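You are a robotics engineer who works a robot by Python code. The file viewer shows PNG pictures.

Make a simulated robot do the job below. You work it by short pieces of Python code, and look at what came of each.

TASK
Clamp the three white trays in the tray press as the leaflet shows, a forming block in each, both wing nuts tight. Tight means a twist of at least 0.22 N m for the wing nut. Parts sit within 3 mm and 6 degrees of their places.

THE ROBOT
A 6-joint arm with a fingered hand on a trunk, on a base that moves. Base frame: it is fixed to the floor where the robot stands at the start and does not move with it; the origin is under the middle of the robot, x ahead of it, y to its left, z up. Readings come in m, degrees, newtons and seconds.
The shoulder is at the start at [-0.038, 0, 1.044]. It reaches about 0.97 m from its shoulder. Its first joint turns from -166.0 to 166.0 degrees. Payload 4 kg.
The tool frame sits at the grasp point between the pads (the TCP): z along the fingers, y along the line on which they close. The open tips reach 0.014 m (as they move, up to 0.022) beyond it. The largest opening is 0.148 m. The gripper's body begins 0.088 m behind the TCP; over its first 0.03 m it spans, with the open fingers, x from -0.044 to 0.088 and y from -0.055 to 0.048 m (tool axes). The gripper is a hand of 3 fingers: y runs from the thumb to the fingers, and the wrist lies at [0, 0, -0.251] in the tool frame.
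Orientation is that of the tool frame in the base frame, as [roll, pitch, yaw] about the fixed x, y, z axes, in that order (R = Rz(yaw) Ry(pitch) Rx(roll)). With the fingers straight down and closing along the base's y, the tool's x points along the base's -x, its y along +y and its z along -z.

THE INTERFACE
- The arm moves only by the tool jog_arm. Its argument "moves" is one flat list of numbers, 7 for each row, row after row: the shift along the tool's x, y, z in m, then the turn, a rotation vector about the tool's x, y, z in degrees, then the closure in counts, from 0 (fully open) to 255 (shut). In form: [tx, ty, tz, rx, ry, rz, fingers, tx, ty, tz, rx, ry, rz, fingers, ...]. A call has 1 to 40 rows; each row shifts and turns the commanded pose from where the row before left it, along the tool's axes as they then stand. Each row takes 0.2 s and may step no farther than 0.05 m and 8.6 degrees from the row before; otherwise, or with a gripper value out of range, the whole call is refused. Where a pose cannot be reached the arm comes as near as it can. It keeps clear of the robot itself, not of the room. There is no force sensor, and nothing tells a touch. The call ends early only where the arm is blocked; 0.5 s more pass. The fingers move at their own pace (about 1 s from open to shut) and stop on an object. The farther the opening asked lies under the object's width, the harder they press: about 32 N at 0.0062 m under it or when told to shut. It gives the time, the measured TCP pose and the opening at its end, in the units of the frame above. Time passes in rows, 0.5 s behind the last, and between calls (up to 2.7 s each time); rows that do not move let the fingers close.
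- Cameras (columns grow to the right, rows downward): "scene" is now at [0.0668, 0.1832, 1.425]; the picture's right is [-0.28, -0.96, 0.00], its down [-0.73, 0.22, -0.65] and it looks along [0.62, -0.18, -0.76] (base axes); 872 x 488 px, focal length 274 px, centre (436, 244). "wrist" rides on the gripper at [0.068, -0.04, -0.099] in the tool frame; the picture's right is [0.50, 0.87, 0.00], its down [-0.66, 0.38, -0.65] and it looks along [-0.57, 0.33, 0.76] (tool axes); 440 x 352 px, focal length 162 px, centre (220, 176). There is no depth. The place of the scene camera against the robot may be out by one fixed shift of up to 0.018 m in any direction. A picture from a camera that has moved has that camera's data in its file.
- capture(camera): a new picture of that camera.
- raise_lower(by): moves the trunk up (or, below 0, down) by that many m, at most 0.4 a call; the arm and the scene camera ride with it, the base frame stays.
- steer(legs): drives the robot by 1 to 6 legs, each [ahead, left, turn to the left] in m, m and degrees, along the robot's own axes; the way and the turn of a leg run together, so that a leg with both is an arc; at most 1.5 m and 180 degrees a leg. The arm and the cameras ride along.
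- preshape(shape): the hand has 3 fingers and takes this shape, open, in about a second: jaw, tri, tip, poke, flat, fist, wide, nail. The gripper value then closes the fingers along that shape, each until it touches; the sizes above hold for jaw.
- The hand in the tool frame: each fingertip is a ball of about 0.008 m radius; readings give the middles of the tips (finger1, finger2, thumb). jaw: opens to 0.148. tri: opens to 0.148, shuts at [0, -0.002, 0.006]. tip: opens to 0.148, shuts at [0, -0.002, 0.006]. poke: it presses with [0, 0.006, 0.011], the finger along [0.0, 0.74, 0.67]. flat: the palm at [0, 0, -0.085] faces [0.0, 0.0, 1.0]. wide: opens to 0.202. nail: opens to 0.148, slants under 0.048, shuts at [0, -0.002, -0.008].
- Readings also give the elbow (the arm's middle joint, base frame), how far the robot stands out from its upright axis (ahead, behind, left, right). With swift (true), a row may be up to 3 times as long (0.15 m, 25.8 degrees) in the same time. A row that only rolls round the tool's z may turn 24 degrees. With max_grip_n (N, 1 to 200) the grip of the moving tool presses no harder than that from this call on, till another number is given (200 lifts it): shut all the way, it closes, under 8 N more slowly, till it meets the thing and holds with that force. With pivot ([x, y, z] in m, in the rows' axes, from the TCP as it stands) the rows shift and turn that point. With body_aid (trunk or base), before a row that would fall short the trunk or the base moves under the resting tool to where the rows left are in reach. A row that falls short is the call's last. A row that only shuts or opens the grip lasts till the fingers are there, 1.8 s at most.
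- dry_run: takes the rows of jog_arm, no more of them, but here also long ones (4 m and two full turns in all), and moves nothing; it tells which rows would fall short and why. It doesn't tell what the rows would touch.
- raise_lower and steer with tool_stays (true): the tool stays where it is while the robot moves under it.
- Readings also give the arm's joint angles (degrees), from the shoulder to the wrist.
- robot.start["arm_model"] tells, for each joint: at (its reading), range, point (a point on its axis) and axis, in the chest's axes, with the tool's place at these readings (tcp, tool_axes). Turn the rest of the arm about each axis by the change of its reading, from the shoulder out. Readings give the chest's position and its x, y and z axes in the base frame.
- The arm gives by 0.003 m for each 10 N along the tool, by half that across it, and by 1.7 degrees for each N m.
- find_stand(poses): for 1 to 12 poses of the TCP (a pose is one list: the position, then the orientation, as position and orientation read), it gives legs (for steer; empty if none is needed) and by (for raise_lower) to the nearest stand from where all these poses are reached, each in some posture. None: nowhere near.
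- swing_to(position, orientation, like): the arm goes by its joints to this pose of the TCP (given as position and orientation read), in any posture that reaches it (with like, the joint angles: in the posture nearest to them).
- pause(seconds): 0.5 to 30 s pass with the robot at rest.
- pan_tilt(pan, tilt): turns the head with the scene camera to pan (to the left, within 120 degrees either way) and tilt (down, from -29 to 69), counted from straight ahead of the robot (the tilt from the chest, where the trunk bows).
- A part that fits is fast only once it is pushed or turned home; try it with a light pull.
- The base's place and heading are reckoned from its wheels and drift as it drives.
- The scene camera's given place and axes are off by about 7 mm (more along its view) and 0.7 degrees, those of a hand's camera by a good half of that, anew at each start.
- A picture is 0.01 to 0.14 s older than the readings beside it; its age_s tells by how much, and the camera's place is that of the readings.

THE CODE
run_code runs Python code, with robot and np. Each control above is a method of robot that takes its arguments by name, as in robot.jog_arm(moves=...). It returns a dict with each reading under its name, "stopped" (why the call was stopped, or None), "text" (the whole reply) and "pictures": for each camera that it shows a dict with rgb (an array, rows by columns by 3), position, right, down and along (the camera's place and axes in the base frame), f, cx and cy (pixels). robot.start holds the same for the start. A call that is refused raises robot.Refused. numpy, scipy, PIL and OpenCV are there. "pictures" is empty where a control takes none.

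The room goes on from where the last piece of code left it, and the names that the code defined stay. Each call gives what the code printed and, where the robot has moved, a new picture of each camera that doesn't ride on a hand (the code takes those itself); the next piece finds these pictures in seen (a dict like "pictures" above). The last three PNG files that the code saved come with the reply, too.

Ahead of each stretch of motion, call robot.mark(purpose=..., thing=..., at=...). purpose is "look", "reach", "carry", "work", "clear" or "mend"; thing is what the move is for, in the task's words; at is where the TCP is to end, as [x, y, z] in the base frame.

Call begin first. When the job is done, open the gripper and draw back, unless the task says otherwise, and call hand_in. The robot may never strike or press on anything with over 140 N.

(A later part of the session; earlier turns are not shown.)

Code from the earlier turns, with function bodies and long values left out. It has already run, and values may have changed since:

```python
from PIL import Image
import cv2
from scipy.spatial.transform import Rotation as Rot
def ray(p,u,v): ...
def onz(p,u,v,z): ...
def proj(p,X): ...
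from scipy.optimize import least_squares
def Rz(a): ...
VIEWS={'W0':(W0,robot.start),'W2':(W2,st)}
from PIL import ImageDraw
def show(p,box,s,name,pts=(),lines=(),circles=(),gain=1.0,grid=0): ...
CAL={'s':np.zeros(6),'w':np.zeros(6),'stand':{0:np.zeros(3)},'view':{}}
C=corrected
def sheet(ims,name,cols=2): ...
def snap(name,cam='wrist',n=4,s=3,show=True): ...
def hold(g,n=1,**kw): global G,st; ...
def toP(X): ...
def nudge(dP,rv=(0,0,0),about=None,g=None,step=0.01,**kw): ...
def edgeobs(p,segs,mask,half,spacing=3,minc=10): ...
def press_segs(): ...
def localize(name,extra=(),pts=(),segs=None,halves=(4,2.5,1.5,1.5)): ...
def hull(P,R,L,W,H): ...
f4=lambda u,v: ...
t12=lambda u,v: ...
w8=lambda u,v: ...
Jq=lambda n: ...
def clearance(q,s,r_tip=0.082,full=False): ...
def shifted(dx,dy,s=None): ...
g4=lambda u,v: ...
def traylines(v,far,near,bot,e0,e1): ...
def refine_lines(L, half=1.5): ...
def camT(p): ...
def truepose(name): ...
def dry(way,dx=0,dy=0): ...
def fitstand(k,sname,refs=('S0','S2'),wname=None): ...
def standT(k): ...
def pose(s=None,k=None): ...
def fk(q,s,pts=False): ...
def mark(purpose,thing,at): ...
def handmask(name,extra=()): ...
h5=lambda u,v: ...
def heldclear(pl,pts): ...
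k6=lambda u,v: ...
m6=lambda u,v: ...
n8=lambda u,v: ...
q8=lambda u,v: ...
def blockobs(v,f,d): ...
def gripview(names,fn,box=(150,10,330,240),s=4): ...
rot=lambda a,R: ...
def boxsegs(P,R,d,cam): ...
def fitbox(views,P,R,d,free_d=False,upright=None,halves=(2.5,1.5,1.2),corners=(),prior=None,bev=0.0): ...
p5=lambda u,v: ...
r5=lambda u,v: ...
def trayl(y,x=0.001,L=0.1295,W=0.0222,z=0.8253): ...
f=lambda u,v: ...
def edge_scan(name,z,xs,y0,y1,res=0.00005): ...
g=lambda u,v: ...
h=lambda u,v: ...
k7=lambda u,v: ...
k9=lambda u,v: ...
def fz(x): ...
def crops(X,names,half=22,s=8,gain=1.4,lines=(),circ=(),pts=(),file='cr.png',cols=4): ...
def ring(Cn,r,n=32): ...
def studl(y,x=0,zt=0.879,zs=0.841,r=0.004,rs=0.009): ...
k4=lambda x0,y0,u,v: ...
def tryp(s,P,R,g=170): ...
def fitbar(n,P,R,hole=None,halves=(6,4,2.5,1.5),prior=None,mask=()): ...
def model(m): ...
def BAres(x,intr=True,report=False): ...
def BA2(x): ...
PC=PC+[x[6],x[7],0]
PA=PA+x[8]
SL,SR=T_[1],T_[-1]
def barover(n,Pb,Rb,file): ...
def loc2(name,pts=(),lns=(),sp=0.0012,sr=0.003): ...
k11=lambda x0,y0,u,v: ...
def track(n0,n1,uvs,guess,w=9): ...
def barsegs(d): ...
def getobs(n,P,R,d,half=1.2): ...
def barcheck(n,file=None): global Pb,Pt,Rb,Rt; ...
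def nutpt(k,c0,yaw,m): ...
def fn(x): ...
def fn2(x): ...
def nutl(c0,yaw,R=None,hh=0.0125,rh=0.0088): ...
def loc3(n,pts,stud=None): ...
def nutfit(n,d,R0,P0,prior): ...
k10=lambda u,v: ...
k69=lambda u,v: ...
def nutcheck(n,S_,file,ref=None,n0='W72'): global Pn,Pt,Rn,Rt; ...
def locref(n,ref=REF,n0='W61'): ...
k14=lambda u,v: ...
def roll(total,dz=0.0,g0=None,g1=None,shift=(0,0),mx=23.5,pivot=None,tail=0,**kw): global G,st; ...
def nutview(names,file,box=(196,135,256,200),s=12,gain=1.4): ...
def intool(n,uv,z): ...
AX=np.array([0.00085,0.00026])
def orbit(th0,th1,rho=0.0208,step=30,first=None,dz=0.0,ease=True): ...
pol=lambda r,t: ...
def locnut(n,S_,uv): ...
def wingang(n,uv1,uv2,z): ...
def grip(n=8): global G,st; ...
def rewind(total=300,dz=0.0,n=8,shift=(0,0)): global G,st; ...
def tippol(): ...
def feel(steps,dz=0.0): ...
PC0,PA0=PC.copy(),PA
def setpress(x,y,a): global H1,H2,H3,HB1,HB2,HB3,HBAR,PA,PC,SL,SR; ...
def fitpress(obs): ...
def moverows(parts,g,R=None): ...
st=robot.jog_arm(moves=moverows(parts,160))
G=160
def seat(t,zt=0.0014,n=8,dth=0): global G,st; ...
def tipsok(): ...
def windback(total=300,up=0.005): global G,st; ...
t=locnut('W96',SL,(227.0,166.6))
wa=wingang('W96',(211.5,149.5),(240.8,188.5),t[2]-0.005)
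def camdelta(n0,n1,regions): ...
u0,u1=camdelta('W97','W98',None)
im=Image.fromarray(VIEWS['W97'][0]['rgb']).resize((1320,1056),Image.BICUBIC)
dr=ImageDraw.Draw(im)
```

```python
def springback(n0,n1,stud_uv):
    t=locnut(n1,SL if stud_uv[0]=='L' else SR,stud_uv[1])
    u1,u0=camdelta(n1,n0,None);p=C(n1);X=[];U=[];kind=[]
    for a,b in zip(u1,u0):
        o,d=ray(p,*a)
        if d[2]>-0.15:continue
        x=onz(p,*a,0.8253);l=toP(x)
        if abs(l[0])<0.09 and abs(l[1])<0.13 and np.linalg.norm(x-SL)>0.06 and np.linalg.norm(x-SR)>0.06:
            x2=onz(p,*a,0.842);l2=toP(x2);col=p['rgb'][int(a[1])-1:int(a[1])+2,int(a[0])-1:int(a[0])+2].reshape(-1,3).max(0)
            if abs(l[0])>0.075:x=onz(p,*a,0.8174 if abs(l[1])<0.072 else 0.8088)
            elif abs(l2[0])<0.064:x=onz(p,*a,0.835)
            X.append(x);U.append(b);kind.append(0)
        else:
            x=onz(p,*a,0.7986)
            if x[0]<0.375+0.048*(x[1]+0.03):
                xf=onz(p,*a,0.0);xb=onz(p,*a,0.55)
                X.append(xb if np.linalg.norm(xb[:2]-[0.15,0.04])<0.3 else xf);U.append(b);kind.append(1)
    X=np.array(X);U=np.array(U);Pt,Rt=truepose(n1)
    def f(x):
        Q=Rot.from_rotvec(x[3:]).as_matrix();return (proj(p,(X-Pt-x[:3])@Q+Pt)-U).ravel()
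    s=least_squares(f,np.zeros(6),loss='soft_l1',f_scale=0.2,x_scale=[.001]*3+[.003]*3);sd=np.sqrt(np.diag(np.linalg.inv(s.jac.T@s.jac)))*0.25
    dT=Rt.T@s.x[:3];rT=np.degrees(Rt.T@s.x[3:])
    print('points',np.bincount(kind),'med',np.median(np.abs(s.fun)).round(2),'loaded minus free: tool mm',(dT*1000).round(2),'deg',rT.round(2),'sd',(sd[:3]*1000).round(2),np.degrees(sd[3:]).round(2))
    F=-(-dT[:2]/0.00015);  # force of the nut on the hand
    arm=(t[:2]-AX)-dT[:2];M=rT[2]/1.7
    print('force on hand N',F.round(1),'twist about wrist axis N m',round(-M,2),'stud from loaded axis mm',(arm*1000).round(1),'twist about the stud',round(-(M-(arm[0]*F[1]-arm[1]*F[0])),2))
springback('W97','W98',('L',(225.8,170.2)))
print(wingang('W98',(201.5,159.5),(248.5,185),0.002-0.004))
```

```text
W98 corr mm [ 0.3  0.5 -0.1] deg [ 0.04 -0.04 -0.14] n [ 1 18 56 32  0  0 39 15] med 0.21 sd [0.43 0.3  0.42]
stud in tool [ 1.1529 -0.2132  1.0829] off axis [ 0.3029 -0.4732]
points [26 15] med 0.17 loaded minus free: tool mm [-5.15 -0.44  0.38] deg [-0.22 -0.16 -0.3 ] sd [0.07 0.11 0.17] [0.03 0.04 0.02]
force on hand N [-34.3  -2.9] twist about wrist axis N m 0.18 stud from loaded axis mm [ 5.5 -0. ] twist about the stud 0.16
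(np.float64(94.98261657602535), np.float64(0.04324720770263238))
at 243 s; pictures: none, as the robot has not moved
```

```python
for n in('W95','W97','W98','W79','W80','W75','W76'):print(n,VIEWS[n][1]['joint angles'],VIEWS[n][1]['position'],VIEWS[n][1]['orientation'])
print('free-running check');springback('W79','W80',('L',(224.5,169.2))) if False else None
_=(PC.copy(),PA);setpress(PC0[0],PC0[1],PA0)
springback('W79','W80',('L',(224.5,169.2)));springback('W75','W76',('L',(224.6,162.2)))
setpress(_[0][0],_[0][1],_[1])
```

```text
W95 [-43.7, 44.2, 0.0, 100.5, -4.5, 32.3, 153.3] [0.5395, 0.3959, 0.8736] [-179.6, 0.3, -15.5]
W97 [-44.2, 44.0, 0.0, 100.6, -4.8, 32.8, 152.3] [0.5351, 0.3985, 0.8749] [-180.0, 0.1, -13.8]
W98 [-43.8, 44.0, 0.0, 100.3, -4.8, 32.7, 152.2] [0.5398, 0.3939, 0.8761] [-179.9, 0.0, -14.1]
W79 [-45.3, 42.5, 0.0, 104.0, -4.9, 30.4, 155.1] [0.5178, 0.3954, 0.8759] [-179.5, 0.1, -15.4]
W80 [-45.2, 42.5, 0.0, 104.0, -5.0, 30.4, 154.8] [0.5187, 0.3936, 0.8755] [-179.6, 0.0, -15.1]
W75 [-45.3, 41.5, 0.0, 104.3, -4.8, 31.2, 154.9] [0.5182, 0.394, 0.8841] [-179.5, 0.3, -15.3]
W76 [-45.3, 41.5, 0.0, 104.2, -4.8, 31.2, 154.7] [0.5183, 0.3939, 0.8842] [-179.5, 0.0, -15.1]
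free-running check
W80 corr mm [-1.  -0.4  0.3] deg [0.   0.05 0.01] n [ 0 10 68 30  0  1 42 14] med 0.13 sd [0.44 0.3  0.41]
stud in tool [ 0.8825 -1.1828  1.9938] off axis [ 0.0325 -1.4428]
points [16 19] med 0.13 loaded minus free: tool mm [-0.99 -1.    0.02] deg [ 0.08 -0.03  0.31] sd [0.07 0.17 0.24] [0.04 0.04 0.03]
force on hand N [-6.6 -6.7] twist about wrist axis N m -0.18 stud from loaded axis mm [ 1.  -0.4] twist about the stud -0.19
W76 corr mm [-0.8 -0.4  0.7] deg [0.03 0.11 0.04] n [ 0  9 62 29  0  2 41 15] med 0.25 sd [0.46 0.33 0.43]
stud in tool [ 1.4891 -1.2813 10.27  ] off axis [ 0.6391 -1.5413]
points [20 23] med 0.12 loaded minus free: tool mm [-0.14 -0.02  0.22] deg [ 0.01 -0.04  0.12] sd [0.07 0.14 0.21] [0.03 0.03 0.02]
force on hand N [-0.9 -0.2] twist about wrist axis N m -0.07 stud from loaded axis mm [ 0.8 -1.5] twist about the stud -0.07
at 243 s; pictures: none, as the robot has not moved
```

```python
p=snap('W99');nutview(['W99'],'n99.png',box=(186,120,266,205),s=10)
```

```text
at 243 s; pictures: W99.png, n99.png
```

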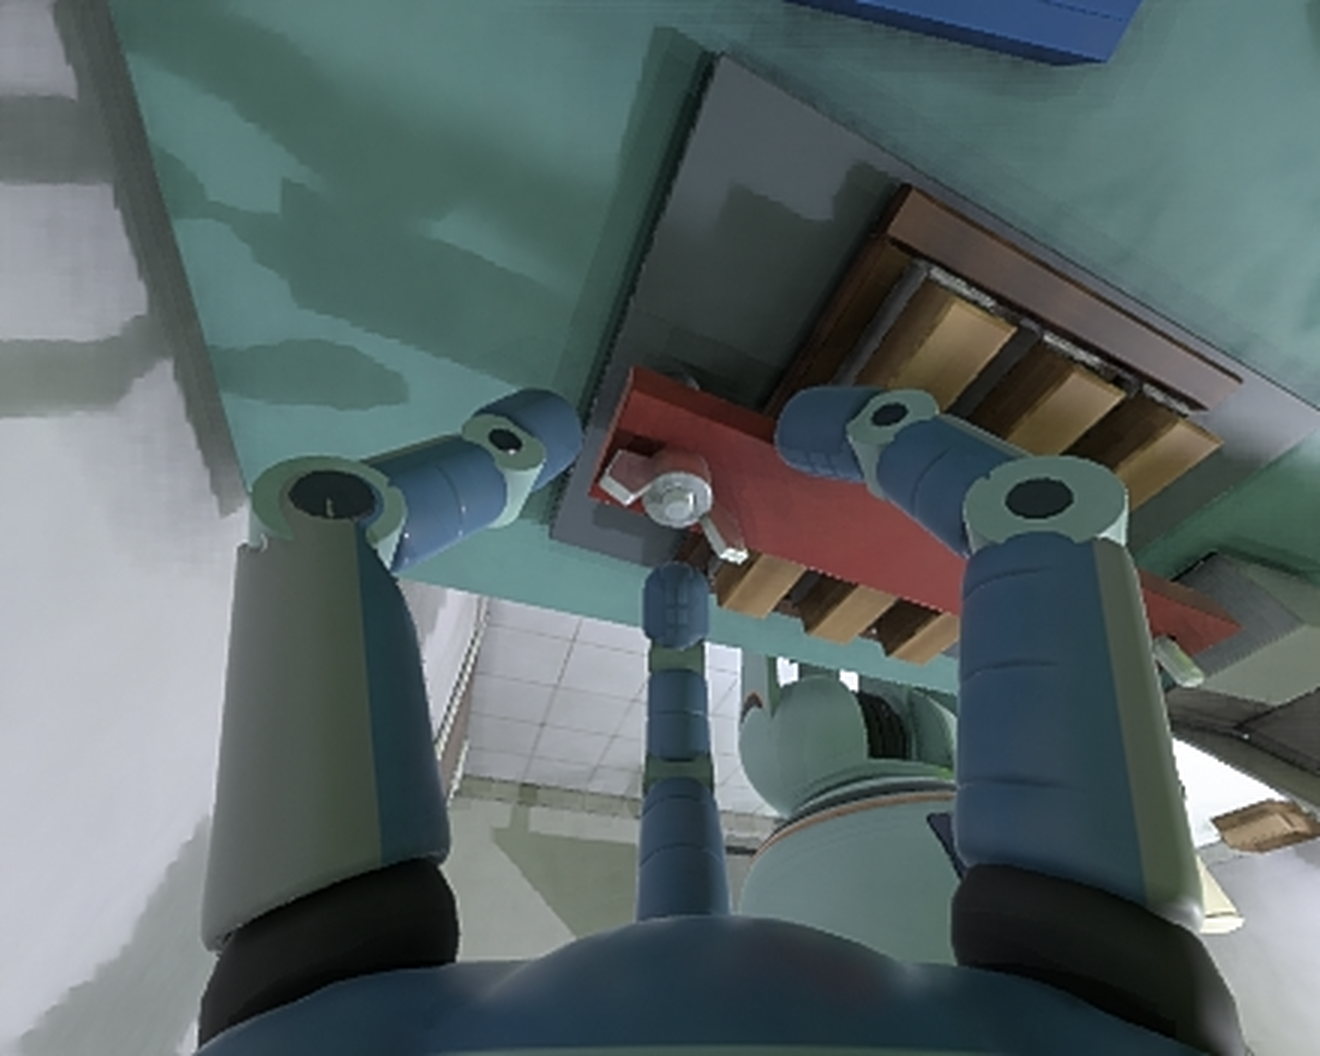

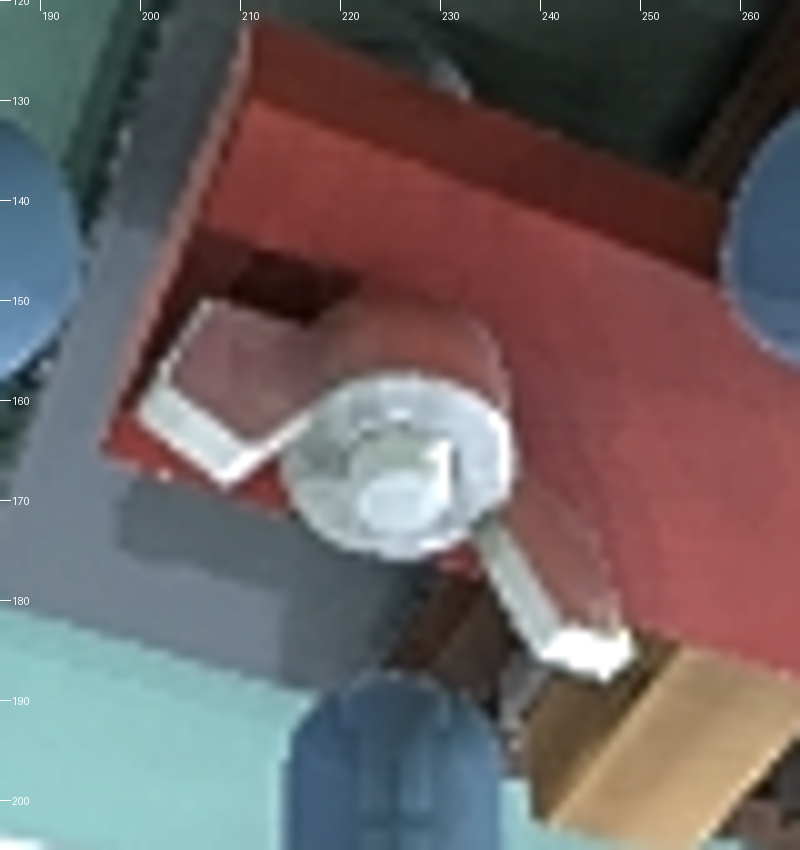

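```python
mark('work','first wing nut',SL+[0,0,0.0014])
windback(85)
p=snap('W100',show=False);nutview(['W100'],'n100.png',box=(186,120,266,205),s=10)
print(st['orientation'],st['joint angles'])
```

```text
t 244.3 None [0.5404 0.4012 0.8796] J7 66.8
[-179.8, -0.5, 70.9] [-43.8, 43.4, 0.0, 100.6, -4.3, 32.9, 66.8]
at 244 s; pictures: scene, n100.png
```

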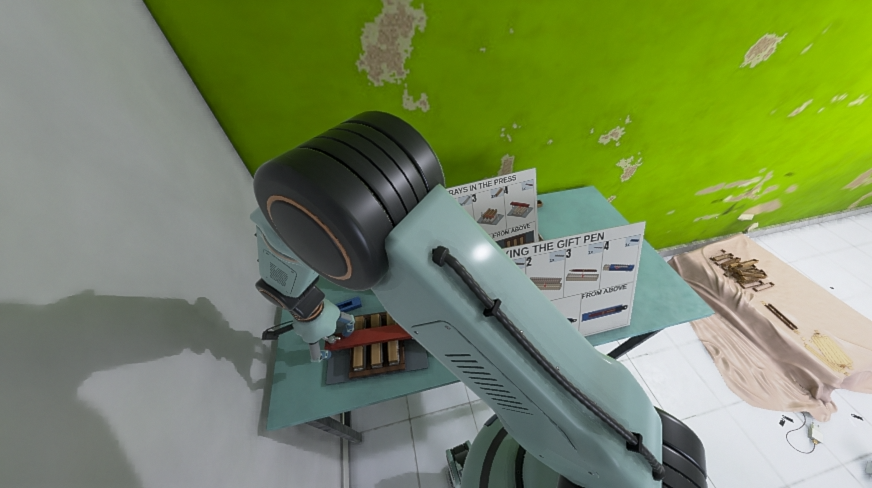

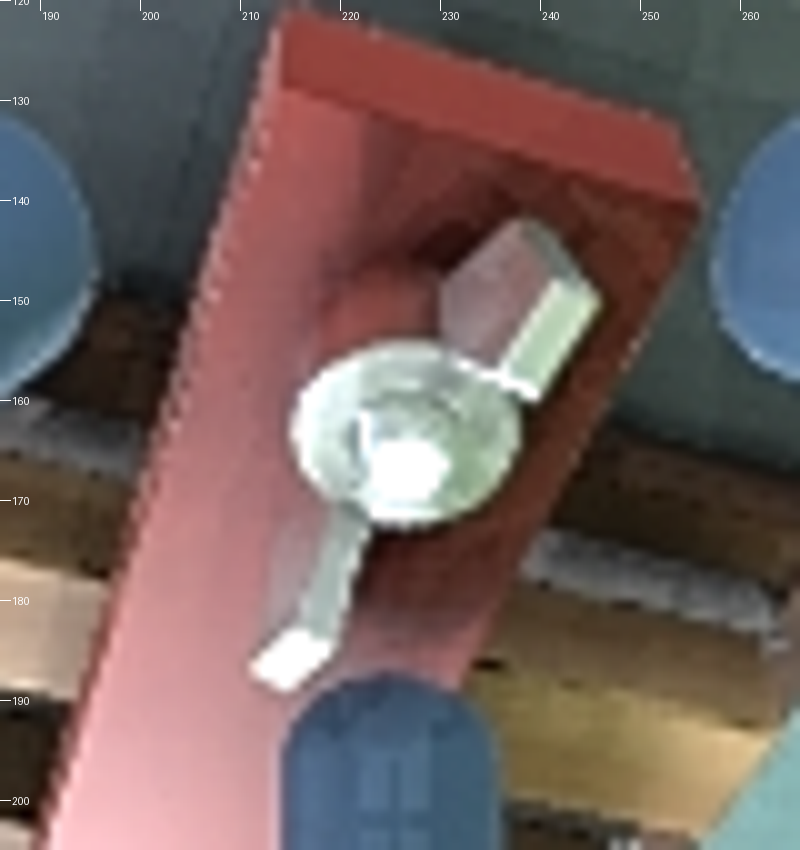

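```python
t=locnut('W100',SL,(226.7,166.7))
print(wingang('W100',(244.0,149.0),(213.0,187.6),t[2]+0.005-0.011))
```

```text
W100 corr mm [0.4 1.4 0.2] deg [ 0.09 -0.01 -0.09] n [17  2  1 48  0  0  2] med 0.2 sd [0.47 0.43 0.53]
stud in tool [0.8836 0.9239 6.483 ] off axis [0.0336 0.6639]
(np.float64(1.2296023345018618), np.float64(0.04317493382589236))
at 244 s; pictures: none, as the robot has not moved
```

```python
ok=seat(t,0.0014,n=20)
p=snap('W101',show=False);nutview(['W101'],'n101.png',box=(186,120,266,205),s=10)
print(st['orientation'],st['position'],st['joint angles'],st['opening'])
```

```text
grip 246.5 [0.5414 0.4003 0.8753] [[0.0118, 0.0065, 0.0053], [-0.0108, 0.0068, 0.0052], [0.0006, -0.0139, 0.0053]] 66.9
tips [ 29. 148. 272.] [13.5 12.8 13.9] ok
[-179.8, -0.3, 70.6] [0.5403, 0.3961, 0.8753] [-43.7, 44.1, 0.0, 100.5, -4.4, 32.3, 66.9] 0.016
at 247 s; pictures: scene, n101.png
```

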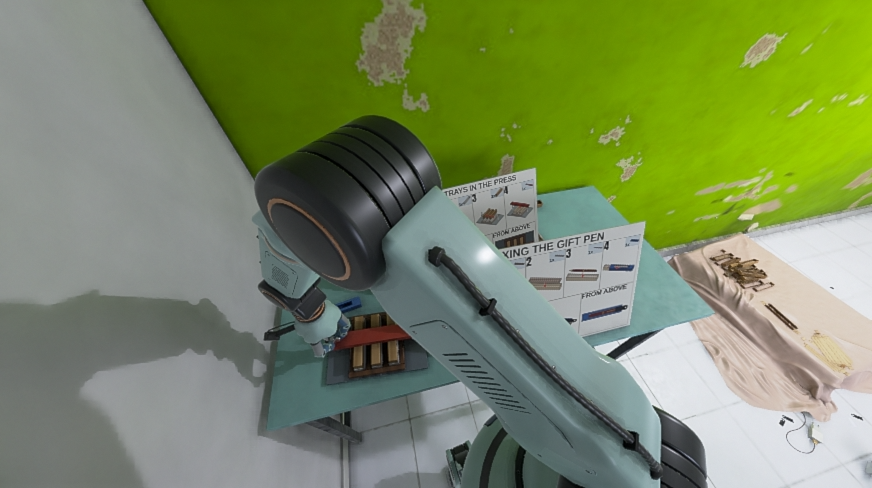

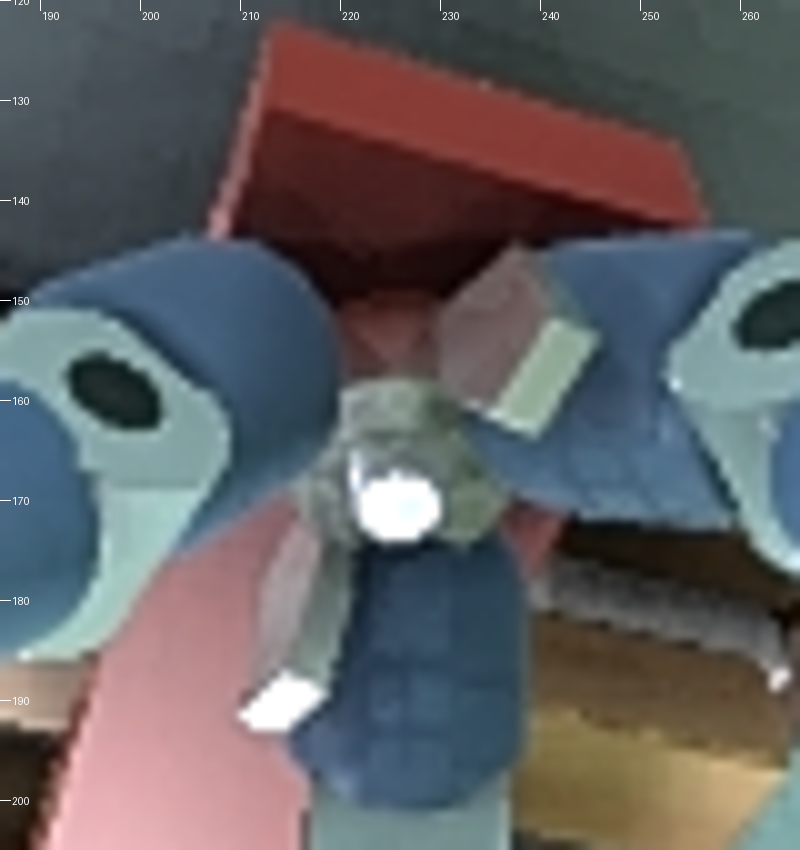

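```python
def rd(): return np.array(st['position']),np.array(st['orientation']),np.array(st['joint angles'])
r0=rd();a0,q0=tippol()
st=robot.jog_arm(moves=[0,0,0,0,0,6,238, 0,0,0,0,0,6,238])
r1=rd();a1,q1=tippol()
print(st['stopped'],'dpos',((r1[0]-r0[0])*1000).round(1),'dori',(r1[1]-r0[1]).round(1),'dq',(r1[2]-r0[2]).round(1),'lag',(a0-a1).round(0),'dr',(q1-q0).round(1))
p=snap('W102',show=False);nutview(['W101','W102'],'n102.png',box=(186,120,266,205),s=10)
```

```text
None dpos [0.5 0.5 0.3] dori [  0.1  -0.1 -11.7] dq [ 0.   0.   0.  -0.1 -0.1  0.1 12. ] lag [5. 7. 0.] dr [-0.9 -0.1  0. ]
at 248 s; pictures: scene, n102.png
```

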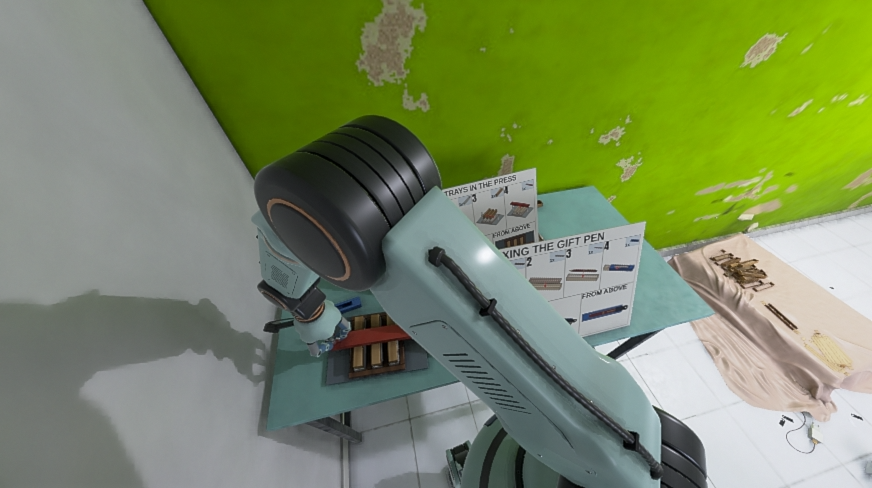

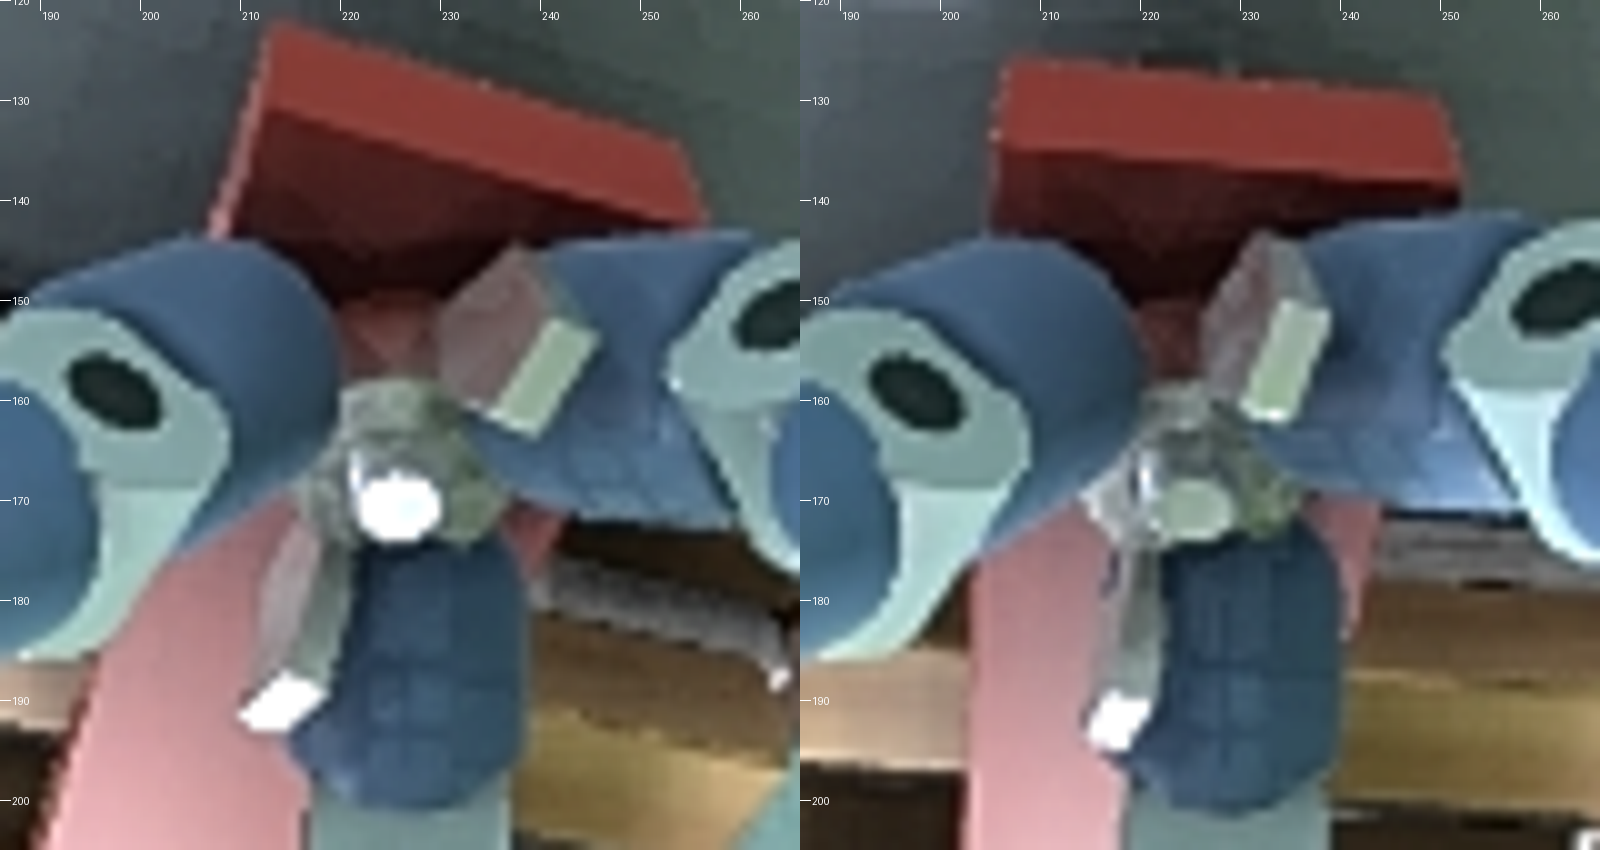

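```python
def feat3d(n,uvs):
    p=C(n);X=[];kind=[];idx=[]
    for i,a in enumerate(uvs):
        o,d=ray(p,*a)
        if d[2]>-0.15:continue
        x=onz(p,*a,0.8253);l=toP(x)
        if abs(l[0])<0.09 and abs(l[1])<0.13:
            xb=onz(p,*a,0.8582);lb=toP(xb)
            if abs(lb[0])<0.024 and abs(lb[1])<0.128:continue
            if np.linalg.norm(x-SL)<0.055 or np.linalg.norm(x-SR)<0.055:continue
            l2=toP(onz(p,*a,0.842))
            if abs(l[0])>0.075:x=onz(p,*a,0.8174 if abs(l[1])<0.072 else 0.8088)
            elif abs(l2[0])<0.064:x=onz(p,*a,0.835)
            X.append(x);kind.append(0);idx.append(i)
        else:
            x=onz(p,*a,0.7986)
            if x[0]<0.375+0.048*(x[1]+0.03):
                xf=onz(p,*a,0.0);xb=onz(p,*a,0.55)
                if np.linalg.norm(xb[:2]-[0.15,0.04])<0.3:continue
                X.append(xf);kind.append(1);idx.append(i)
    return np.array(X),np.array(kind),np.array(idx)
def handmove(n0,n1,cmd):
    """motion of the hand from n0 to n1 in n0's tool frame; cmd is the commanded roll"""
    p=C(n0);Pt,Rt=truepose(n0);Pa=Pt+Rt@np.r_[AX,0]
    a=cv2.cvtColor(VIEWS[n0][0]['rgb'],cv2.COLOR_RGB2GRAY);b=cv2.cvtColor(VIEWS[n1][0]['rgb'],cv2.COLOR_RGB2GRAY)
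    m=((~handmask(n0).astype(bool))&(~handmask(n1).astype(bool))).astype(np.uint8)*255;m=cv2.erode(m,np.ones((11,11),np.uint8))
    u0=cv2.goodFeaturesToTrack(a,400,0.005,5,mask=m).reshape(-1,2)+0.5
    X,kind,idx=feat3d(n0,u0);u0=u0[idx]
    def pr(x,X):
        Q=Rot.from_rotvec(Rt@x[3:]).as_matrix();return proj(p,(X-Pa-Rt@x[:3])@Q+Pa)
    x=np.array([0,0,0,0,0,np.radians(cmd)]);U=[];K=[]
    for i in range(len(X)):
        du=np.array([[0,0],[3,0],[0,3]],float);Xs=np.array([onz(p,*(u0[i]+d_),X[i][2]) for d_ in du]);ub=pr(x,Xs)
        if not(10<ub[0,0]<430 and 10<ub[0,1]<342) or m[int(ub[0,1]),int(ub[0,0])]==0:continue
        A=np.c_[(ub[1]-ub[0])/3,(ub[2]-ub[0])/3];h=16
        Mb=np.c_[A,ub[0]-0.5-A@[h,h]];Ma=np.c_[np.eye(2),u0[i]-0.5-[h,h]]
        pa=cv2.warpAffine(a,Ma,(2*h+1,2*h+1),flags=cv2.INTER_CUBIC|cv2.WARP_INVERSE_MAP,borderMode=cv2.BORDER_REPLICATE);pb=cv2.warpAffine(b,Mb,(2*h+1,2*h+1),flags=cv2.INTER_CUBIC|cv2.WARP_INVERSE_MAP,borderMode=cv2.BORDER_REPLICATE)
        c0=np.array([[[h,h]]],np.float32);c1,ok,_=cv2.calcOpticalFlowPyrLK(pa,pb,c0,None,winSize=(11,11),maxLevel=1);c2,ok2,_=cv2.calcOpticalFlowPyrLK(pb,pa,c1,None,winSize=(11,11),maxLevel=1)
        if ok.all() and np.linalg.norm(c2-c0)<0.2:U.append(ub[0]+A@(c1-c0).ravel());K.append(i)
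    U=np.array(U);X=X[K];kind=kind[K]
    s=least_squares(lambda x:(pr(x,X)-U).ravel(),x,loss='soft_l1',f_scale=0.2,x_scale=[.001]*3+[.003]*3);sd=np.sqrt(np.diag(np.linalg.inv(s.jac.T@s.jac)))*0.25
    r=s.fun.reshape(-1,2)
    print(n0,n1,'pts',np.bincount(kind),'med',[np.median(np.abs(r[kind==k])).round(2) for k in(0,1)],'shift mm',(s.x[:3]*1000).round(2),'rot',np.degrees(s.x[3:]).round(2),'lag',round(cmd-np.degrees(s.x[5]),2),'sd',np.degrees(sd[5]).round(2))
    return s.x
t=locnut('W101',SL,(225.7,170.7))
x=handmove('W101','W102',12)
zw=t[2]+0.005-0.011
print(wingang('W101',(243.0,153.0),(212.8,191.8),zw),wingang('W102',(237.2,150.5),(217.2,193.8),zw))
```

```text
W101 corr mm [0.6 0.3 1.6] deg [-0.02 -0.01 -0.12] n [21  0  4 50  3  0  0  4] med 0.15 sd [0.45 0.44 0.46]
stud in tool [ 1.3389 -0.4387  0.14  ] off axis [ 0.4889 -0.6987]
Traceback (most recent call last):
  File "code177", line 46, in <module>
    x=handmove('W101','W102',12)
  File "code177", line 41, in handmove
    s=least_squares(lambda x:(pr(x,X)-U).ravel(),x,loss='soft_l1',f_scale=0.2,x_scale=[.001]*3+[.003]*3);sd=np.sqrt(np.diag(np.linalg.inv(s.jac.T@s.jac)))*0.25
                                                                                                                            ~~~~~~~~~~~~~^^^^^^^^^^^^^^^
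numpy.linalg.LinAlgError: Singular matrix
at 248 s; pictures: none, as the robot has not moved
```

```python
n0='W101';p=C(n0)
a=cv2.cvtColor(VIEWS[n0][0]['rgb'],cv2.COLOR_RGB2GRAY)
m=((~handmask(n0).astype(bool))&(~handmask('W102').astype(bool))).astype(np.uint8)*255;m=cv2.erode(m,np.ones((11,11),np.uint8))
u0=cv2.goodFeaturesToTrack(a,400,0.005,5,mask=m).reshape(-1,2)+0.5
X,kind,idx=feat3d(n0,u0);print(len(u0),len(X),np.bincount(kind))
ims=[]
for n in('W101','W102'):
    im=Image.fromarray(C(n)['rgb']).resize((880,704),Image.LANCZOS);d=ImageDraw.Draw(im)
    if n==n0:
        for u in u0:d.ellipse([u[0]*2-2,u[1]*2-2,u[0]*2+2,u[1]*2+2],outline='red')
        for u,k in zip(u0[idx],kind):d.ellipse([u[0]*2-3,u[1]*2-3,u[0]*2+3,u[1]*2+3],outline=['yellow','cyan'][k])
    ims.append(im)
sheet(ims,'dbg101.png')
```

```text
121 31 [ 4 27]
at 248 s; pictures: dbg101.png
```

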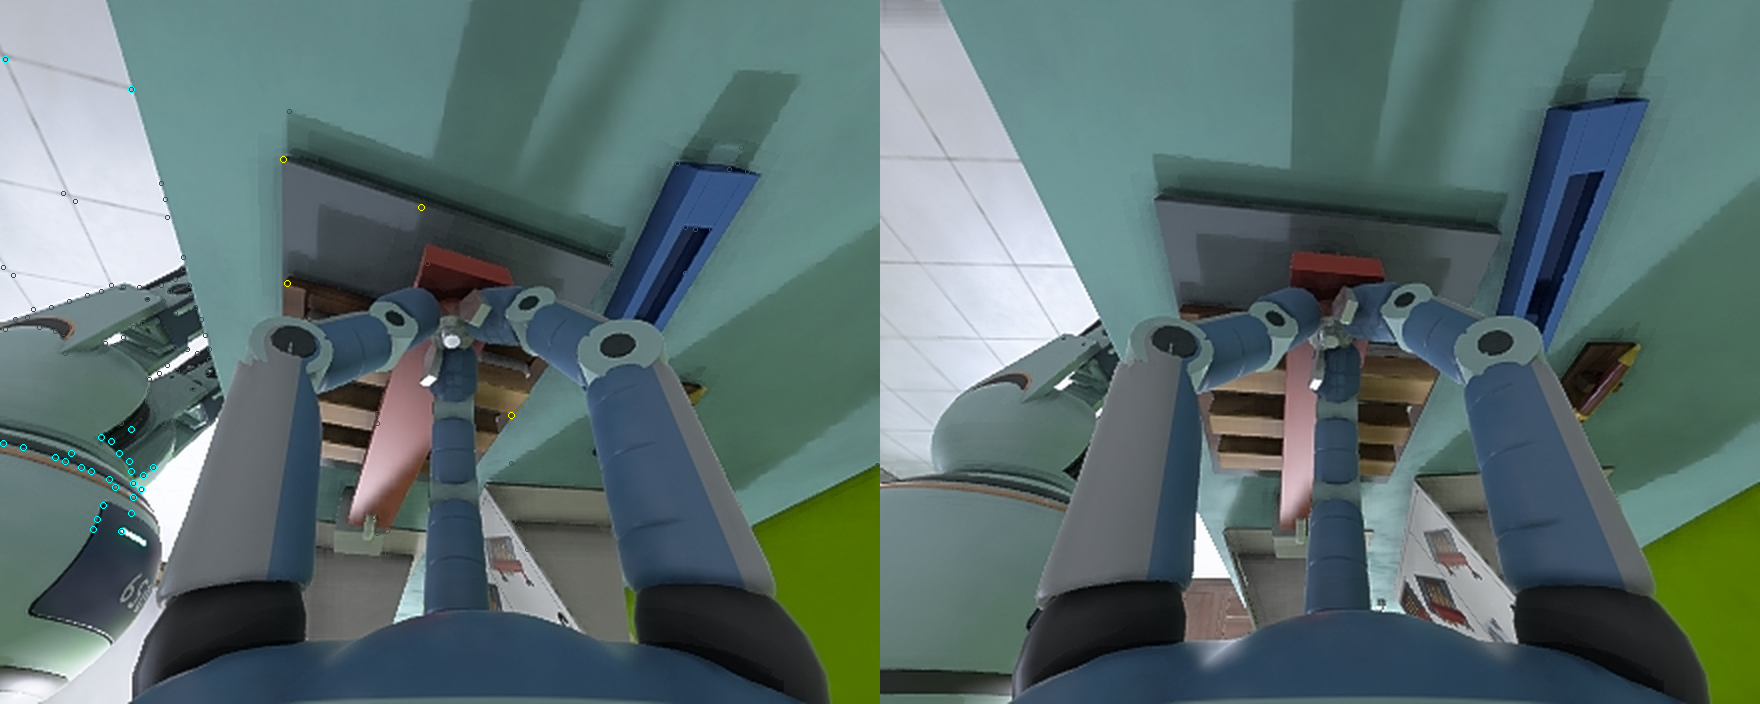

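```python
from scipy.ndimage import map_coordinates,gaussian_filter
def edgeat(img,uv,nrm,half=3.0):
    s=np.arange(-half-1,half+1.01,0.25);tg=np.array([-nrm[1],nrm[0]])
    Pp=uv[None,None]+s[:,None,None]*nrm+np.arange(-2,2.1,1.0)[None,:,None]*tg-0.5
    v=np.stack([map_coordinates(img[...,k],[Pp[...,1],Pp[...,0]],order=3,mode='nearest').mean(1) for k in range(3)],1)
    return s,v
def edgeset(n,segs,stepp=5):
    p=C(n);E=[]
    for (u0,v0,u1,v1,z,tag) in segs:
        a=np.array([u0,v0])/2;b=np.array([u1,v1])/2;L=np.linalg.norm(b-a);d=(b-a)/L;nr=np.array([-d[1],d[0]])
        for s in np.arange(2,L-1,stepp):
            uv=a+s*d;E.append((onz(p,*uv,z),onz(p,*(uv+d),z),onz(p,*(uv+nr),z),tag))
    return E
def edgemove(n0,n1,E,x0,show_=True):
    p=C(n0);Pt,Rt=truepose(n0);Pa=Pt+Rt@np.r_[AX,0]
    I0=VIEWS[n0][0]['rgb'].astype(float);I1=VIEWS[n1][0]['rgb'].astype(float);m1=cv2.dilate(handmask(n1).astype(np.uint8),np.ones((7,7),np.uint8))
    def pr(x,X):
        Q=Rot.from_rotvec(Rt@x[3:]).as_matrix();return proj(p,(np.array(X)-Pa-Rt@x[:3])@Q+Pa)
    x=np.array(x0,float);ss=np.arange(-2.5,2.51,0.5);tt=np.arange(-2,2.1,1.0)
    def prof(I,U,off):
        Pp=U[0]+(ss[None,:,None,None]+off[:,None,None,None])*(U[2]-U[0])+tt[None,None,:,None]*(U[1]-U[0])-0.5
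        return np.stack([map_coordinates(I[...,k],[Pp[...,1],Pp[...,0]],order=1,mode='nearest').mean(-1) for k in range(3)],-1)
    for it,hw in enumerate((4,1.5,1)):
        obs=[]
        for e in E:
            U0=pr(np.zeros(6),e[:3]);U1=pr(x,e[:3])
            if not(5<U1[0,0]<435 and 5<U1[0,1]<347) or m1[int(U1[0,1]),int(U1[0,0])]:continue
            off=np.arange(-hw,hw+.01,0.05);A=prof(I0,U0,np.zeros(1))[0];B=prof(I1,U1,off)
            A=A-A.mean(0);B=B-B.mean(1,keepdims=True);cc=(B*A).sum((1,2))/np.sqrt((B**2).sum((1,2))*(A**2).sum()+1e-9);k=cc.argmax()
            if cc[k]<0.9 or k in(0,len(off)-1) or A.std()<2:continue
            tg=U1[1]-U1[0];tg/=np.linalg.norm(tg);obs.append((e[0],U1[0]+off[k]*(U1[2]-U1[0]),np.array([-tg[1],tg[0]]),e[3]))
        X=np.array([o[0] for o in obs]);U=np.array([o[1] for o in obs]);N=np.array([o[2] for o in obs]);T=np.array([o[3] for o in obs])
        s=least_squares(lambda y:((pr(y*1e-3,X)-U)*N).sum(1),x*1e3+1e-3,loss='soft_l1',f_scale=0.15,diff_step=None);x=s.x*1e-3
    sd=np.sqrt(np.diag(np.linalg.pinv(s.jac.T@s.jac)))*0.15e-3
    if show_:print(n0,n1,{k:(int((T==k).sum()),round(float(np.median(s.fun[T==k])),2),round(float(s.fun[T==k].std()),2)) for k in sorted(set(T))},'\n   shift mm',(x[:3]*1000).round(2),'rot',np.degrees(x[3:]).round(2),'sd',np.degrees(sd[5]).round(3))
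    return x
SEG=[(109,6,203,365,0.7986,'table'),(770,525,876,468,0.7986,'back'),(290,155,605,256,0.803,'plateL'),(283,168,283,272,0.8088,'plateF'),(672,172,612,312,0.805,'slL'),(757,182,664,322,0.80,'slR'),(680,163,755,172,0.812,'slE'),
     (12,60,125,89,0,'floor'),(6,177,160,214,0,'floor'),(8,74,105,272,0,'floor'),(432,247,505,267,0.845,'barE'),(374,432,351,518,0.8582,'barF'),(425,455,388,525,0.8582,'barB')]
E101=edgeset('W101',SEG)
x=edgemove('W101','W102',E101,[0,0,0,0,0,np.radians(12)])
zw=t[2]+0.005-0.011
print(wingang('W101',(243.0,153.0),(212.8,191.8),zw))
CAL['view']['W102']=CAL['view']['W101'].copy();print(wingang('W102',(237.2,150.5),(217.2,193.8),zw))
```

```text
W101 W102 {np.str_('barE'): (7, -0.05, 0.11), np.str_('barF'): (1, 0.52, 0.0), np.str_('floor'): (44, -0.01, 0.07), np.str_('plateF'): (10, -0.0, 0.06), np.str_('plateL'): (24, 0.01, 0.19), np.str_('slE'): (6, 0.02, 0.08), np.str_('slR'): (17, -0.02, 0.07), np.str_('table'): (21, -0.0, 0.09)} 
   shift mm [ 1.24  0.8  -1.49] rot [-0.13 -0.06 11.82] sd 0.019
(np.float64(179.9520177863309), np.float64(0.04175261731564242))
(np.float64(168.50274749045053), np.float64(0.04260510044340092))
at 248 s; pictures: none, as the robot has not moved
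```

```python
st=robot.jog_arm(moves=[0,0,0,0,0,6,238, 0,0,0,0,0,6,238])
r1=rd();a1,q1=tippol()
print(st['stopped'],'dpos',((r1[0]-r0[0])*1000).round(1),'dori',(r1[1]-r0[1]).round(1),'dq',(r1[2]-r0[2]).round(1),'lag',(a0-a1).round(0),'dr',(q1-q0).round(1))
p=snap('W103',show=False);nutview(['W102','W103'],'n103.png',box=(186,120,266,205),s=10)
x=edgemove('W101','W103',E101,[0.001,0.001,0,0,0,np.radians(23.7)])
```

```text
None dpos [ 0.9 -0.4 -1.4] dori [  0.1  -0.1 -23.6] dq [ 0.   0.   0.  -0.1 -0.3  0.  24. ] lag [ 5. 18.  0.] dr [-0.9  0.9  0. ]
W101 W103 {np.str_('barE'): (7, -0.09, 0.17), np.str_('floor'): (35, -0.0, 0.07), np.str_('plateF'): (6, 0.31, 0.1), np.str_('plateL'): (22, 0.06, 0.18), np.str_('slE'): (5, 0.04, 0.14), np.str_('slR'): (17, -0.03, 0.12), np.str_('table'): (21, -0.03, 0.13)} 
   shift mm [ 2.15  2.19 -2.7 ] rot [-0.27  0.01 23.75] sd 0.026
at 249 s; pictures: scene, n103.png
```

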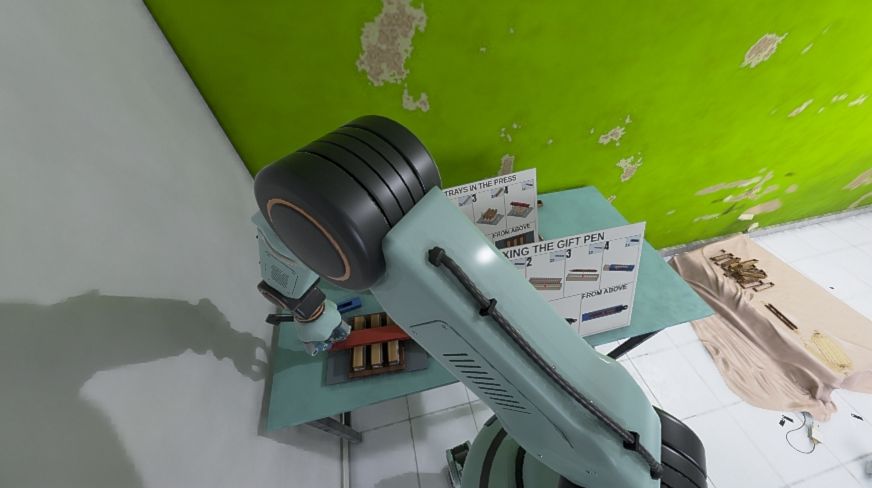

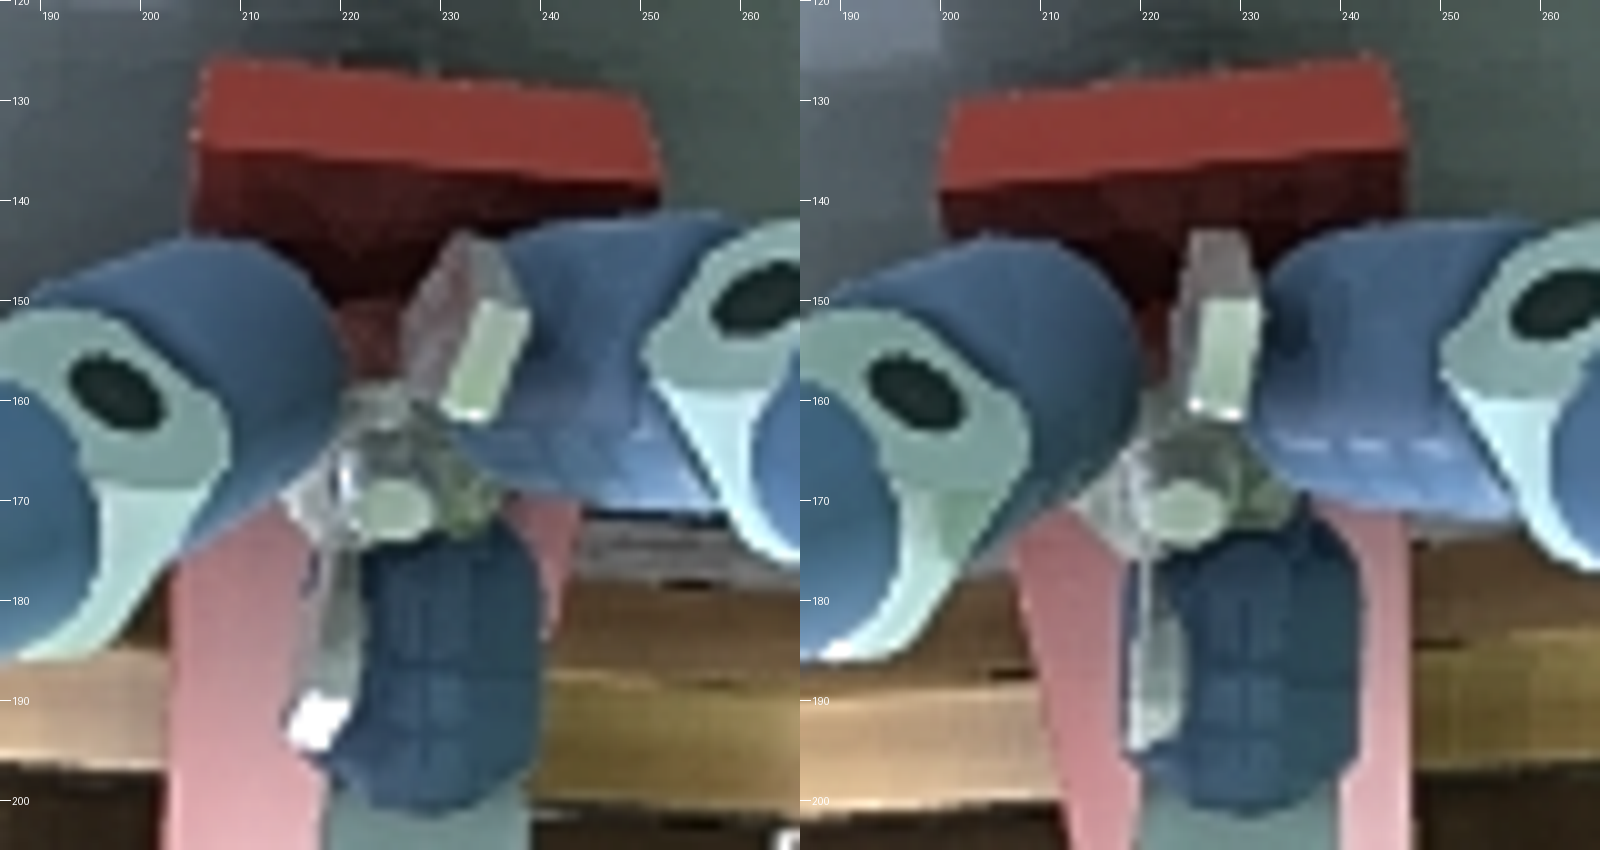

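```python
CAL['view']['W103']=CAL['view']['W101'].copy();print('before',wingang('W103',(229.0,149.8),(221.3,194.2),zw))
st=robot.jog_arm(moves=[0,0,0,0,0,5,238, 0,0,0,0,0,5,238])
r1=rd();a1,q1=tippol()
print(st['stopped'],'dpos',((r1[0]-r0[0])*1000).round(1),'dori',(r1[1]-r0[1]).round(1),'dq',(r1[2]-r0[2]).round(1),'lag',(a0-a1).round(0),'dr',(q1-q0).round(1),st['fingertips'])
p=snap('W104',show=False);nutview(['W103','W104'],'n104.png',box=(186,120,266,205),s=10)
x=edgemove('W101','W104',E101,[0.002,0.002,-0.003,0,0,np.radians(33.6)])
```

```text
before (np.float64(156.8348447786715), np.float64(0.04172041921511451))
None dpos [ 0.6 -1.5 -0.9] dori [  0.3  -0.2 -33.2] dq [ 0.  -0.2  0.   0.3 -0.3 -0.4 33.5] lag [-13.  19.   2.] dr [-1.2 -0.2  1.3] [[0.0091, 0.0082, 0.005], [-0.0079, 0.0098, 0.0052], [0.0002, -0.0152, 0.0051]]
W101 W104 {np.str_('barB'): (4, -0.4, 0.39), np.str_('barE'): (7, 0.04, 0.1), np.str_('floor'): (16, -0.01, 0.08), np.str_('plateF'): (4, -0.27, 0.19), np.str_('plateL'): (27, -0.05, 0.24), np.str_('slL'): (15, 0.03, 0.17), np.str_('table'): (19, 0.04, 0.06)} 
   shift mm [-0.72  0.53  0.73] rot [-0.04  0.32 33.12] sd 0.04
at 250 s; pictures: scene, n104.png
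```

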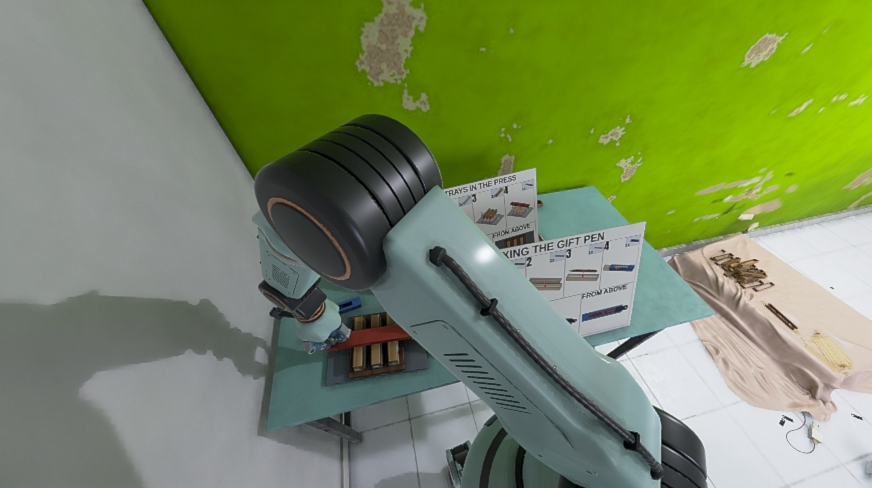

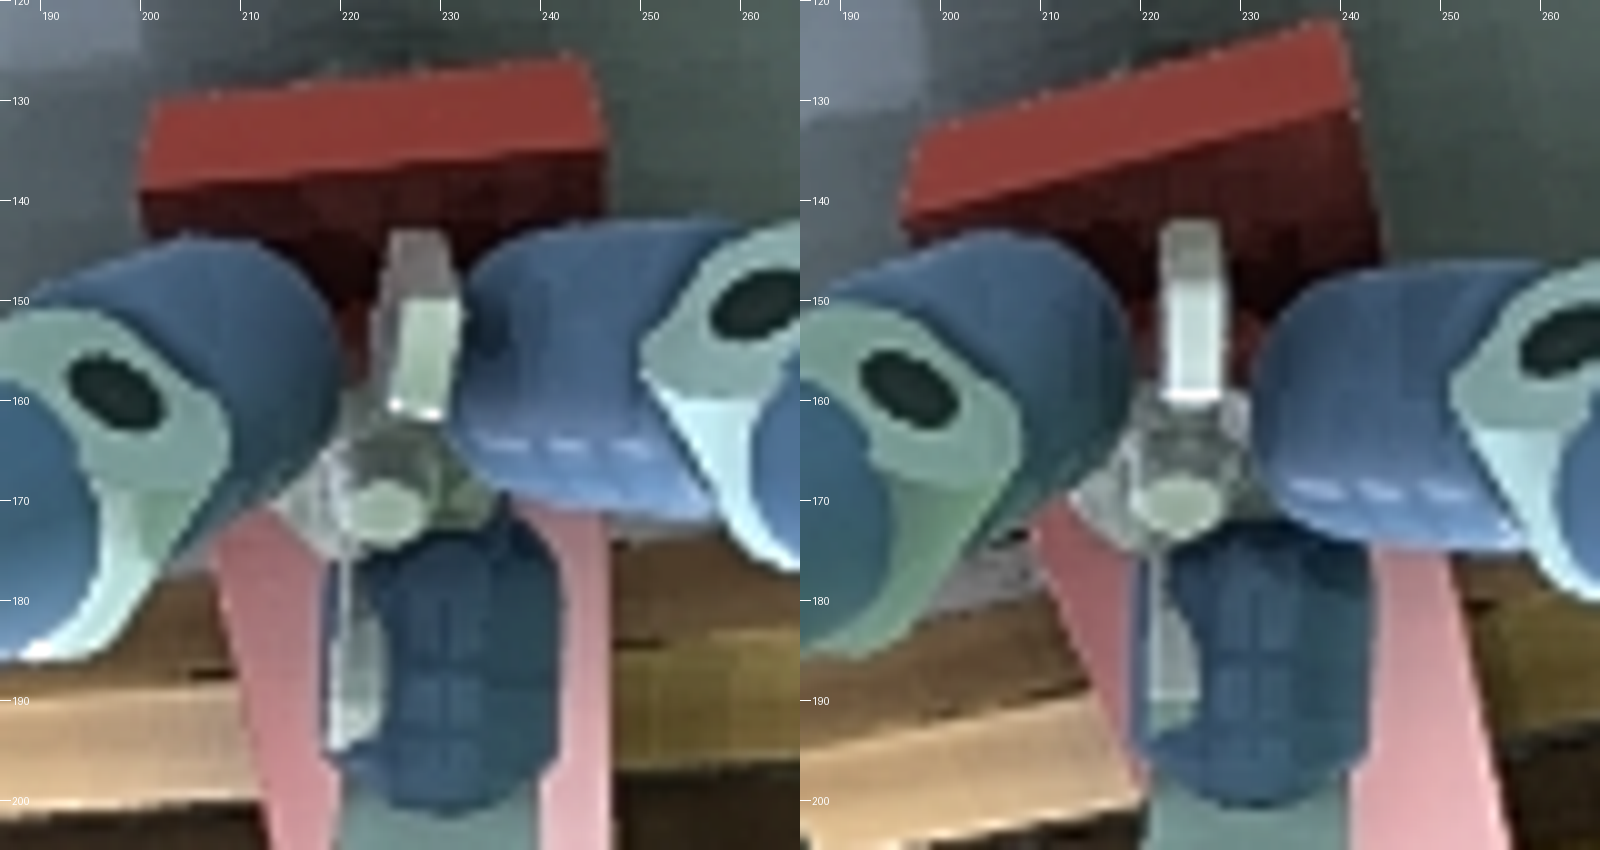

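```python
CAL['view']['W104']=CAL['view']['W101'].copy();print('wings',wingang('W104',(225.3,148.0),(223.8,192.5),zw))
x104=x
mark('clear','first wing nut',SL+[0,0,0.0014])
rl=rd();hold(160,2)
r2=rd();print('release dpos',((r2[0]-rl[0])*1000).round(1),'dori',(r2[1]-rl[1]).round(1),'dq',(r2[2]-rl[2]).round(1))
p=snap('W105',show=False);nutview(['W104','W105'],'n105.png',box=(186,120,266,205),s=10)
x=edgemove('W101','W105',E101,x104);print('spring-back',((x-x104)[:3]*1000).round(2),np.degrees((x-x104)[3:]).round(2))
```

```text
wings (np.float64(150.82862773396843), np.float64(0.040783824456668935))
t 252.0 stopped None pos [0.5393, 0.3949, 0.8759] [-179.7, -0.4, 36.8] open 0.0554 tips [[0.0314, 0.018, 0.0056], [-0.0316, 0.0177, 0.0046], [0.0001, -0.0346, 0.0066]]
release dpos [-1.6  0.3  1.5] dori [-0.2  0.1 -0.6] dq [ 0.   0.   0.  -0.1  0.   0.2  0.7]
W101 W105 {np.str_('barB'): (6, -0.37, 0.28), np.str_('barE'): (6, 0.07, 0.17), np.str_('floor'): (5, -0.06, 0.08), np.str_('plateL'): (27, -0.06, 0.26), np.str_('slL'): (14, 0.07, 0.23), np.str_('table'): (13, 0.03, 0.04)} 
   shift mm [-0.64 -0.61 -0.03] rot [-0.05  0.32 33.72] sd 0.045
spring-back [ 0.08 -1.15 -0.76] [-0.01  0.    0.6 ]
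at 252 s; pictures: scene, n105.png
```

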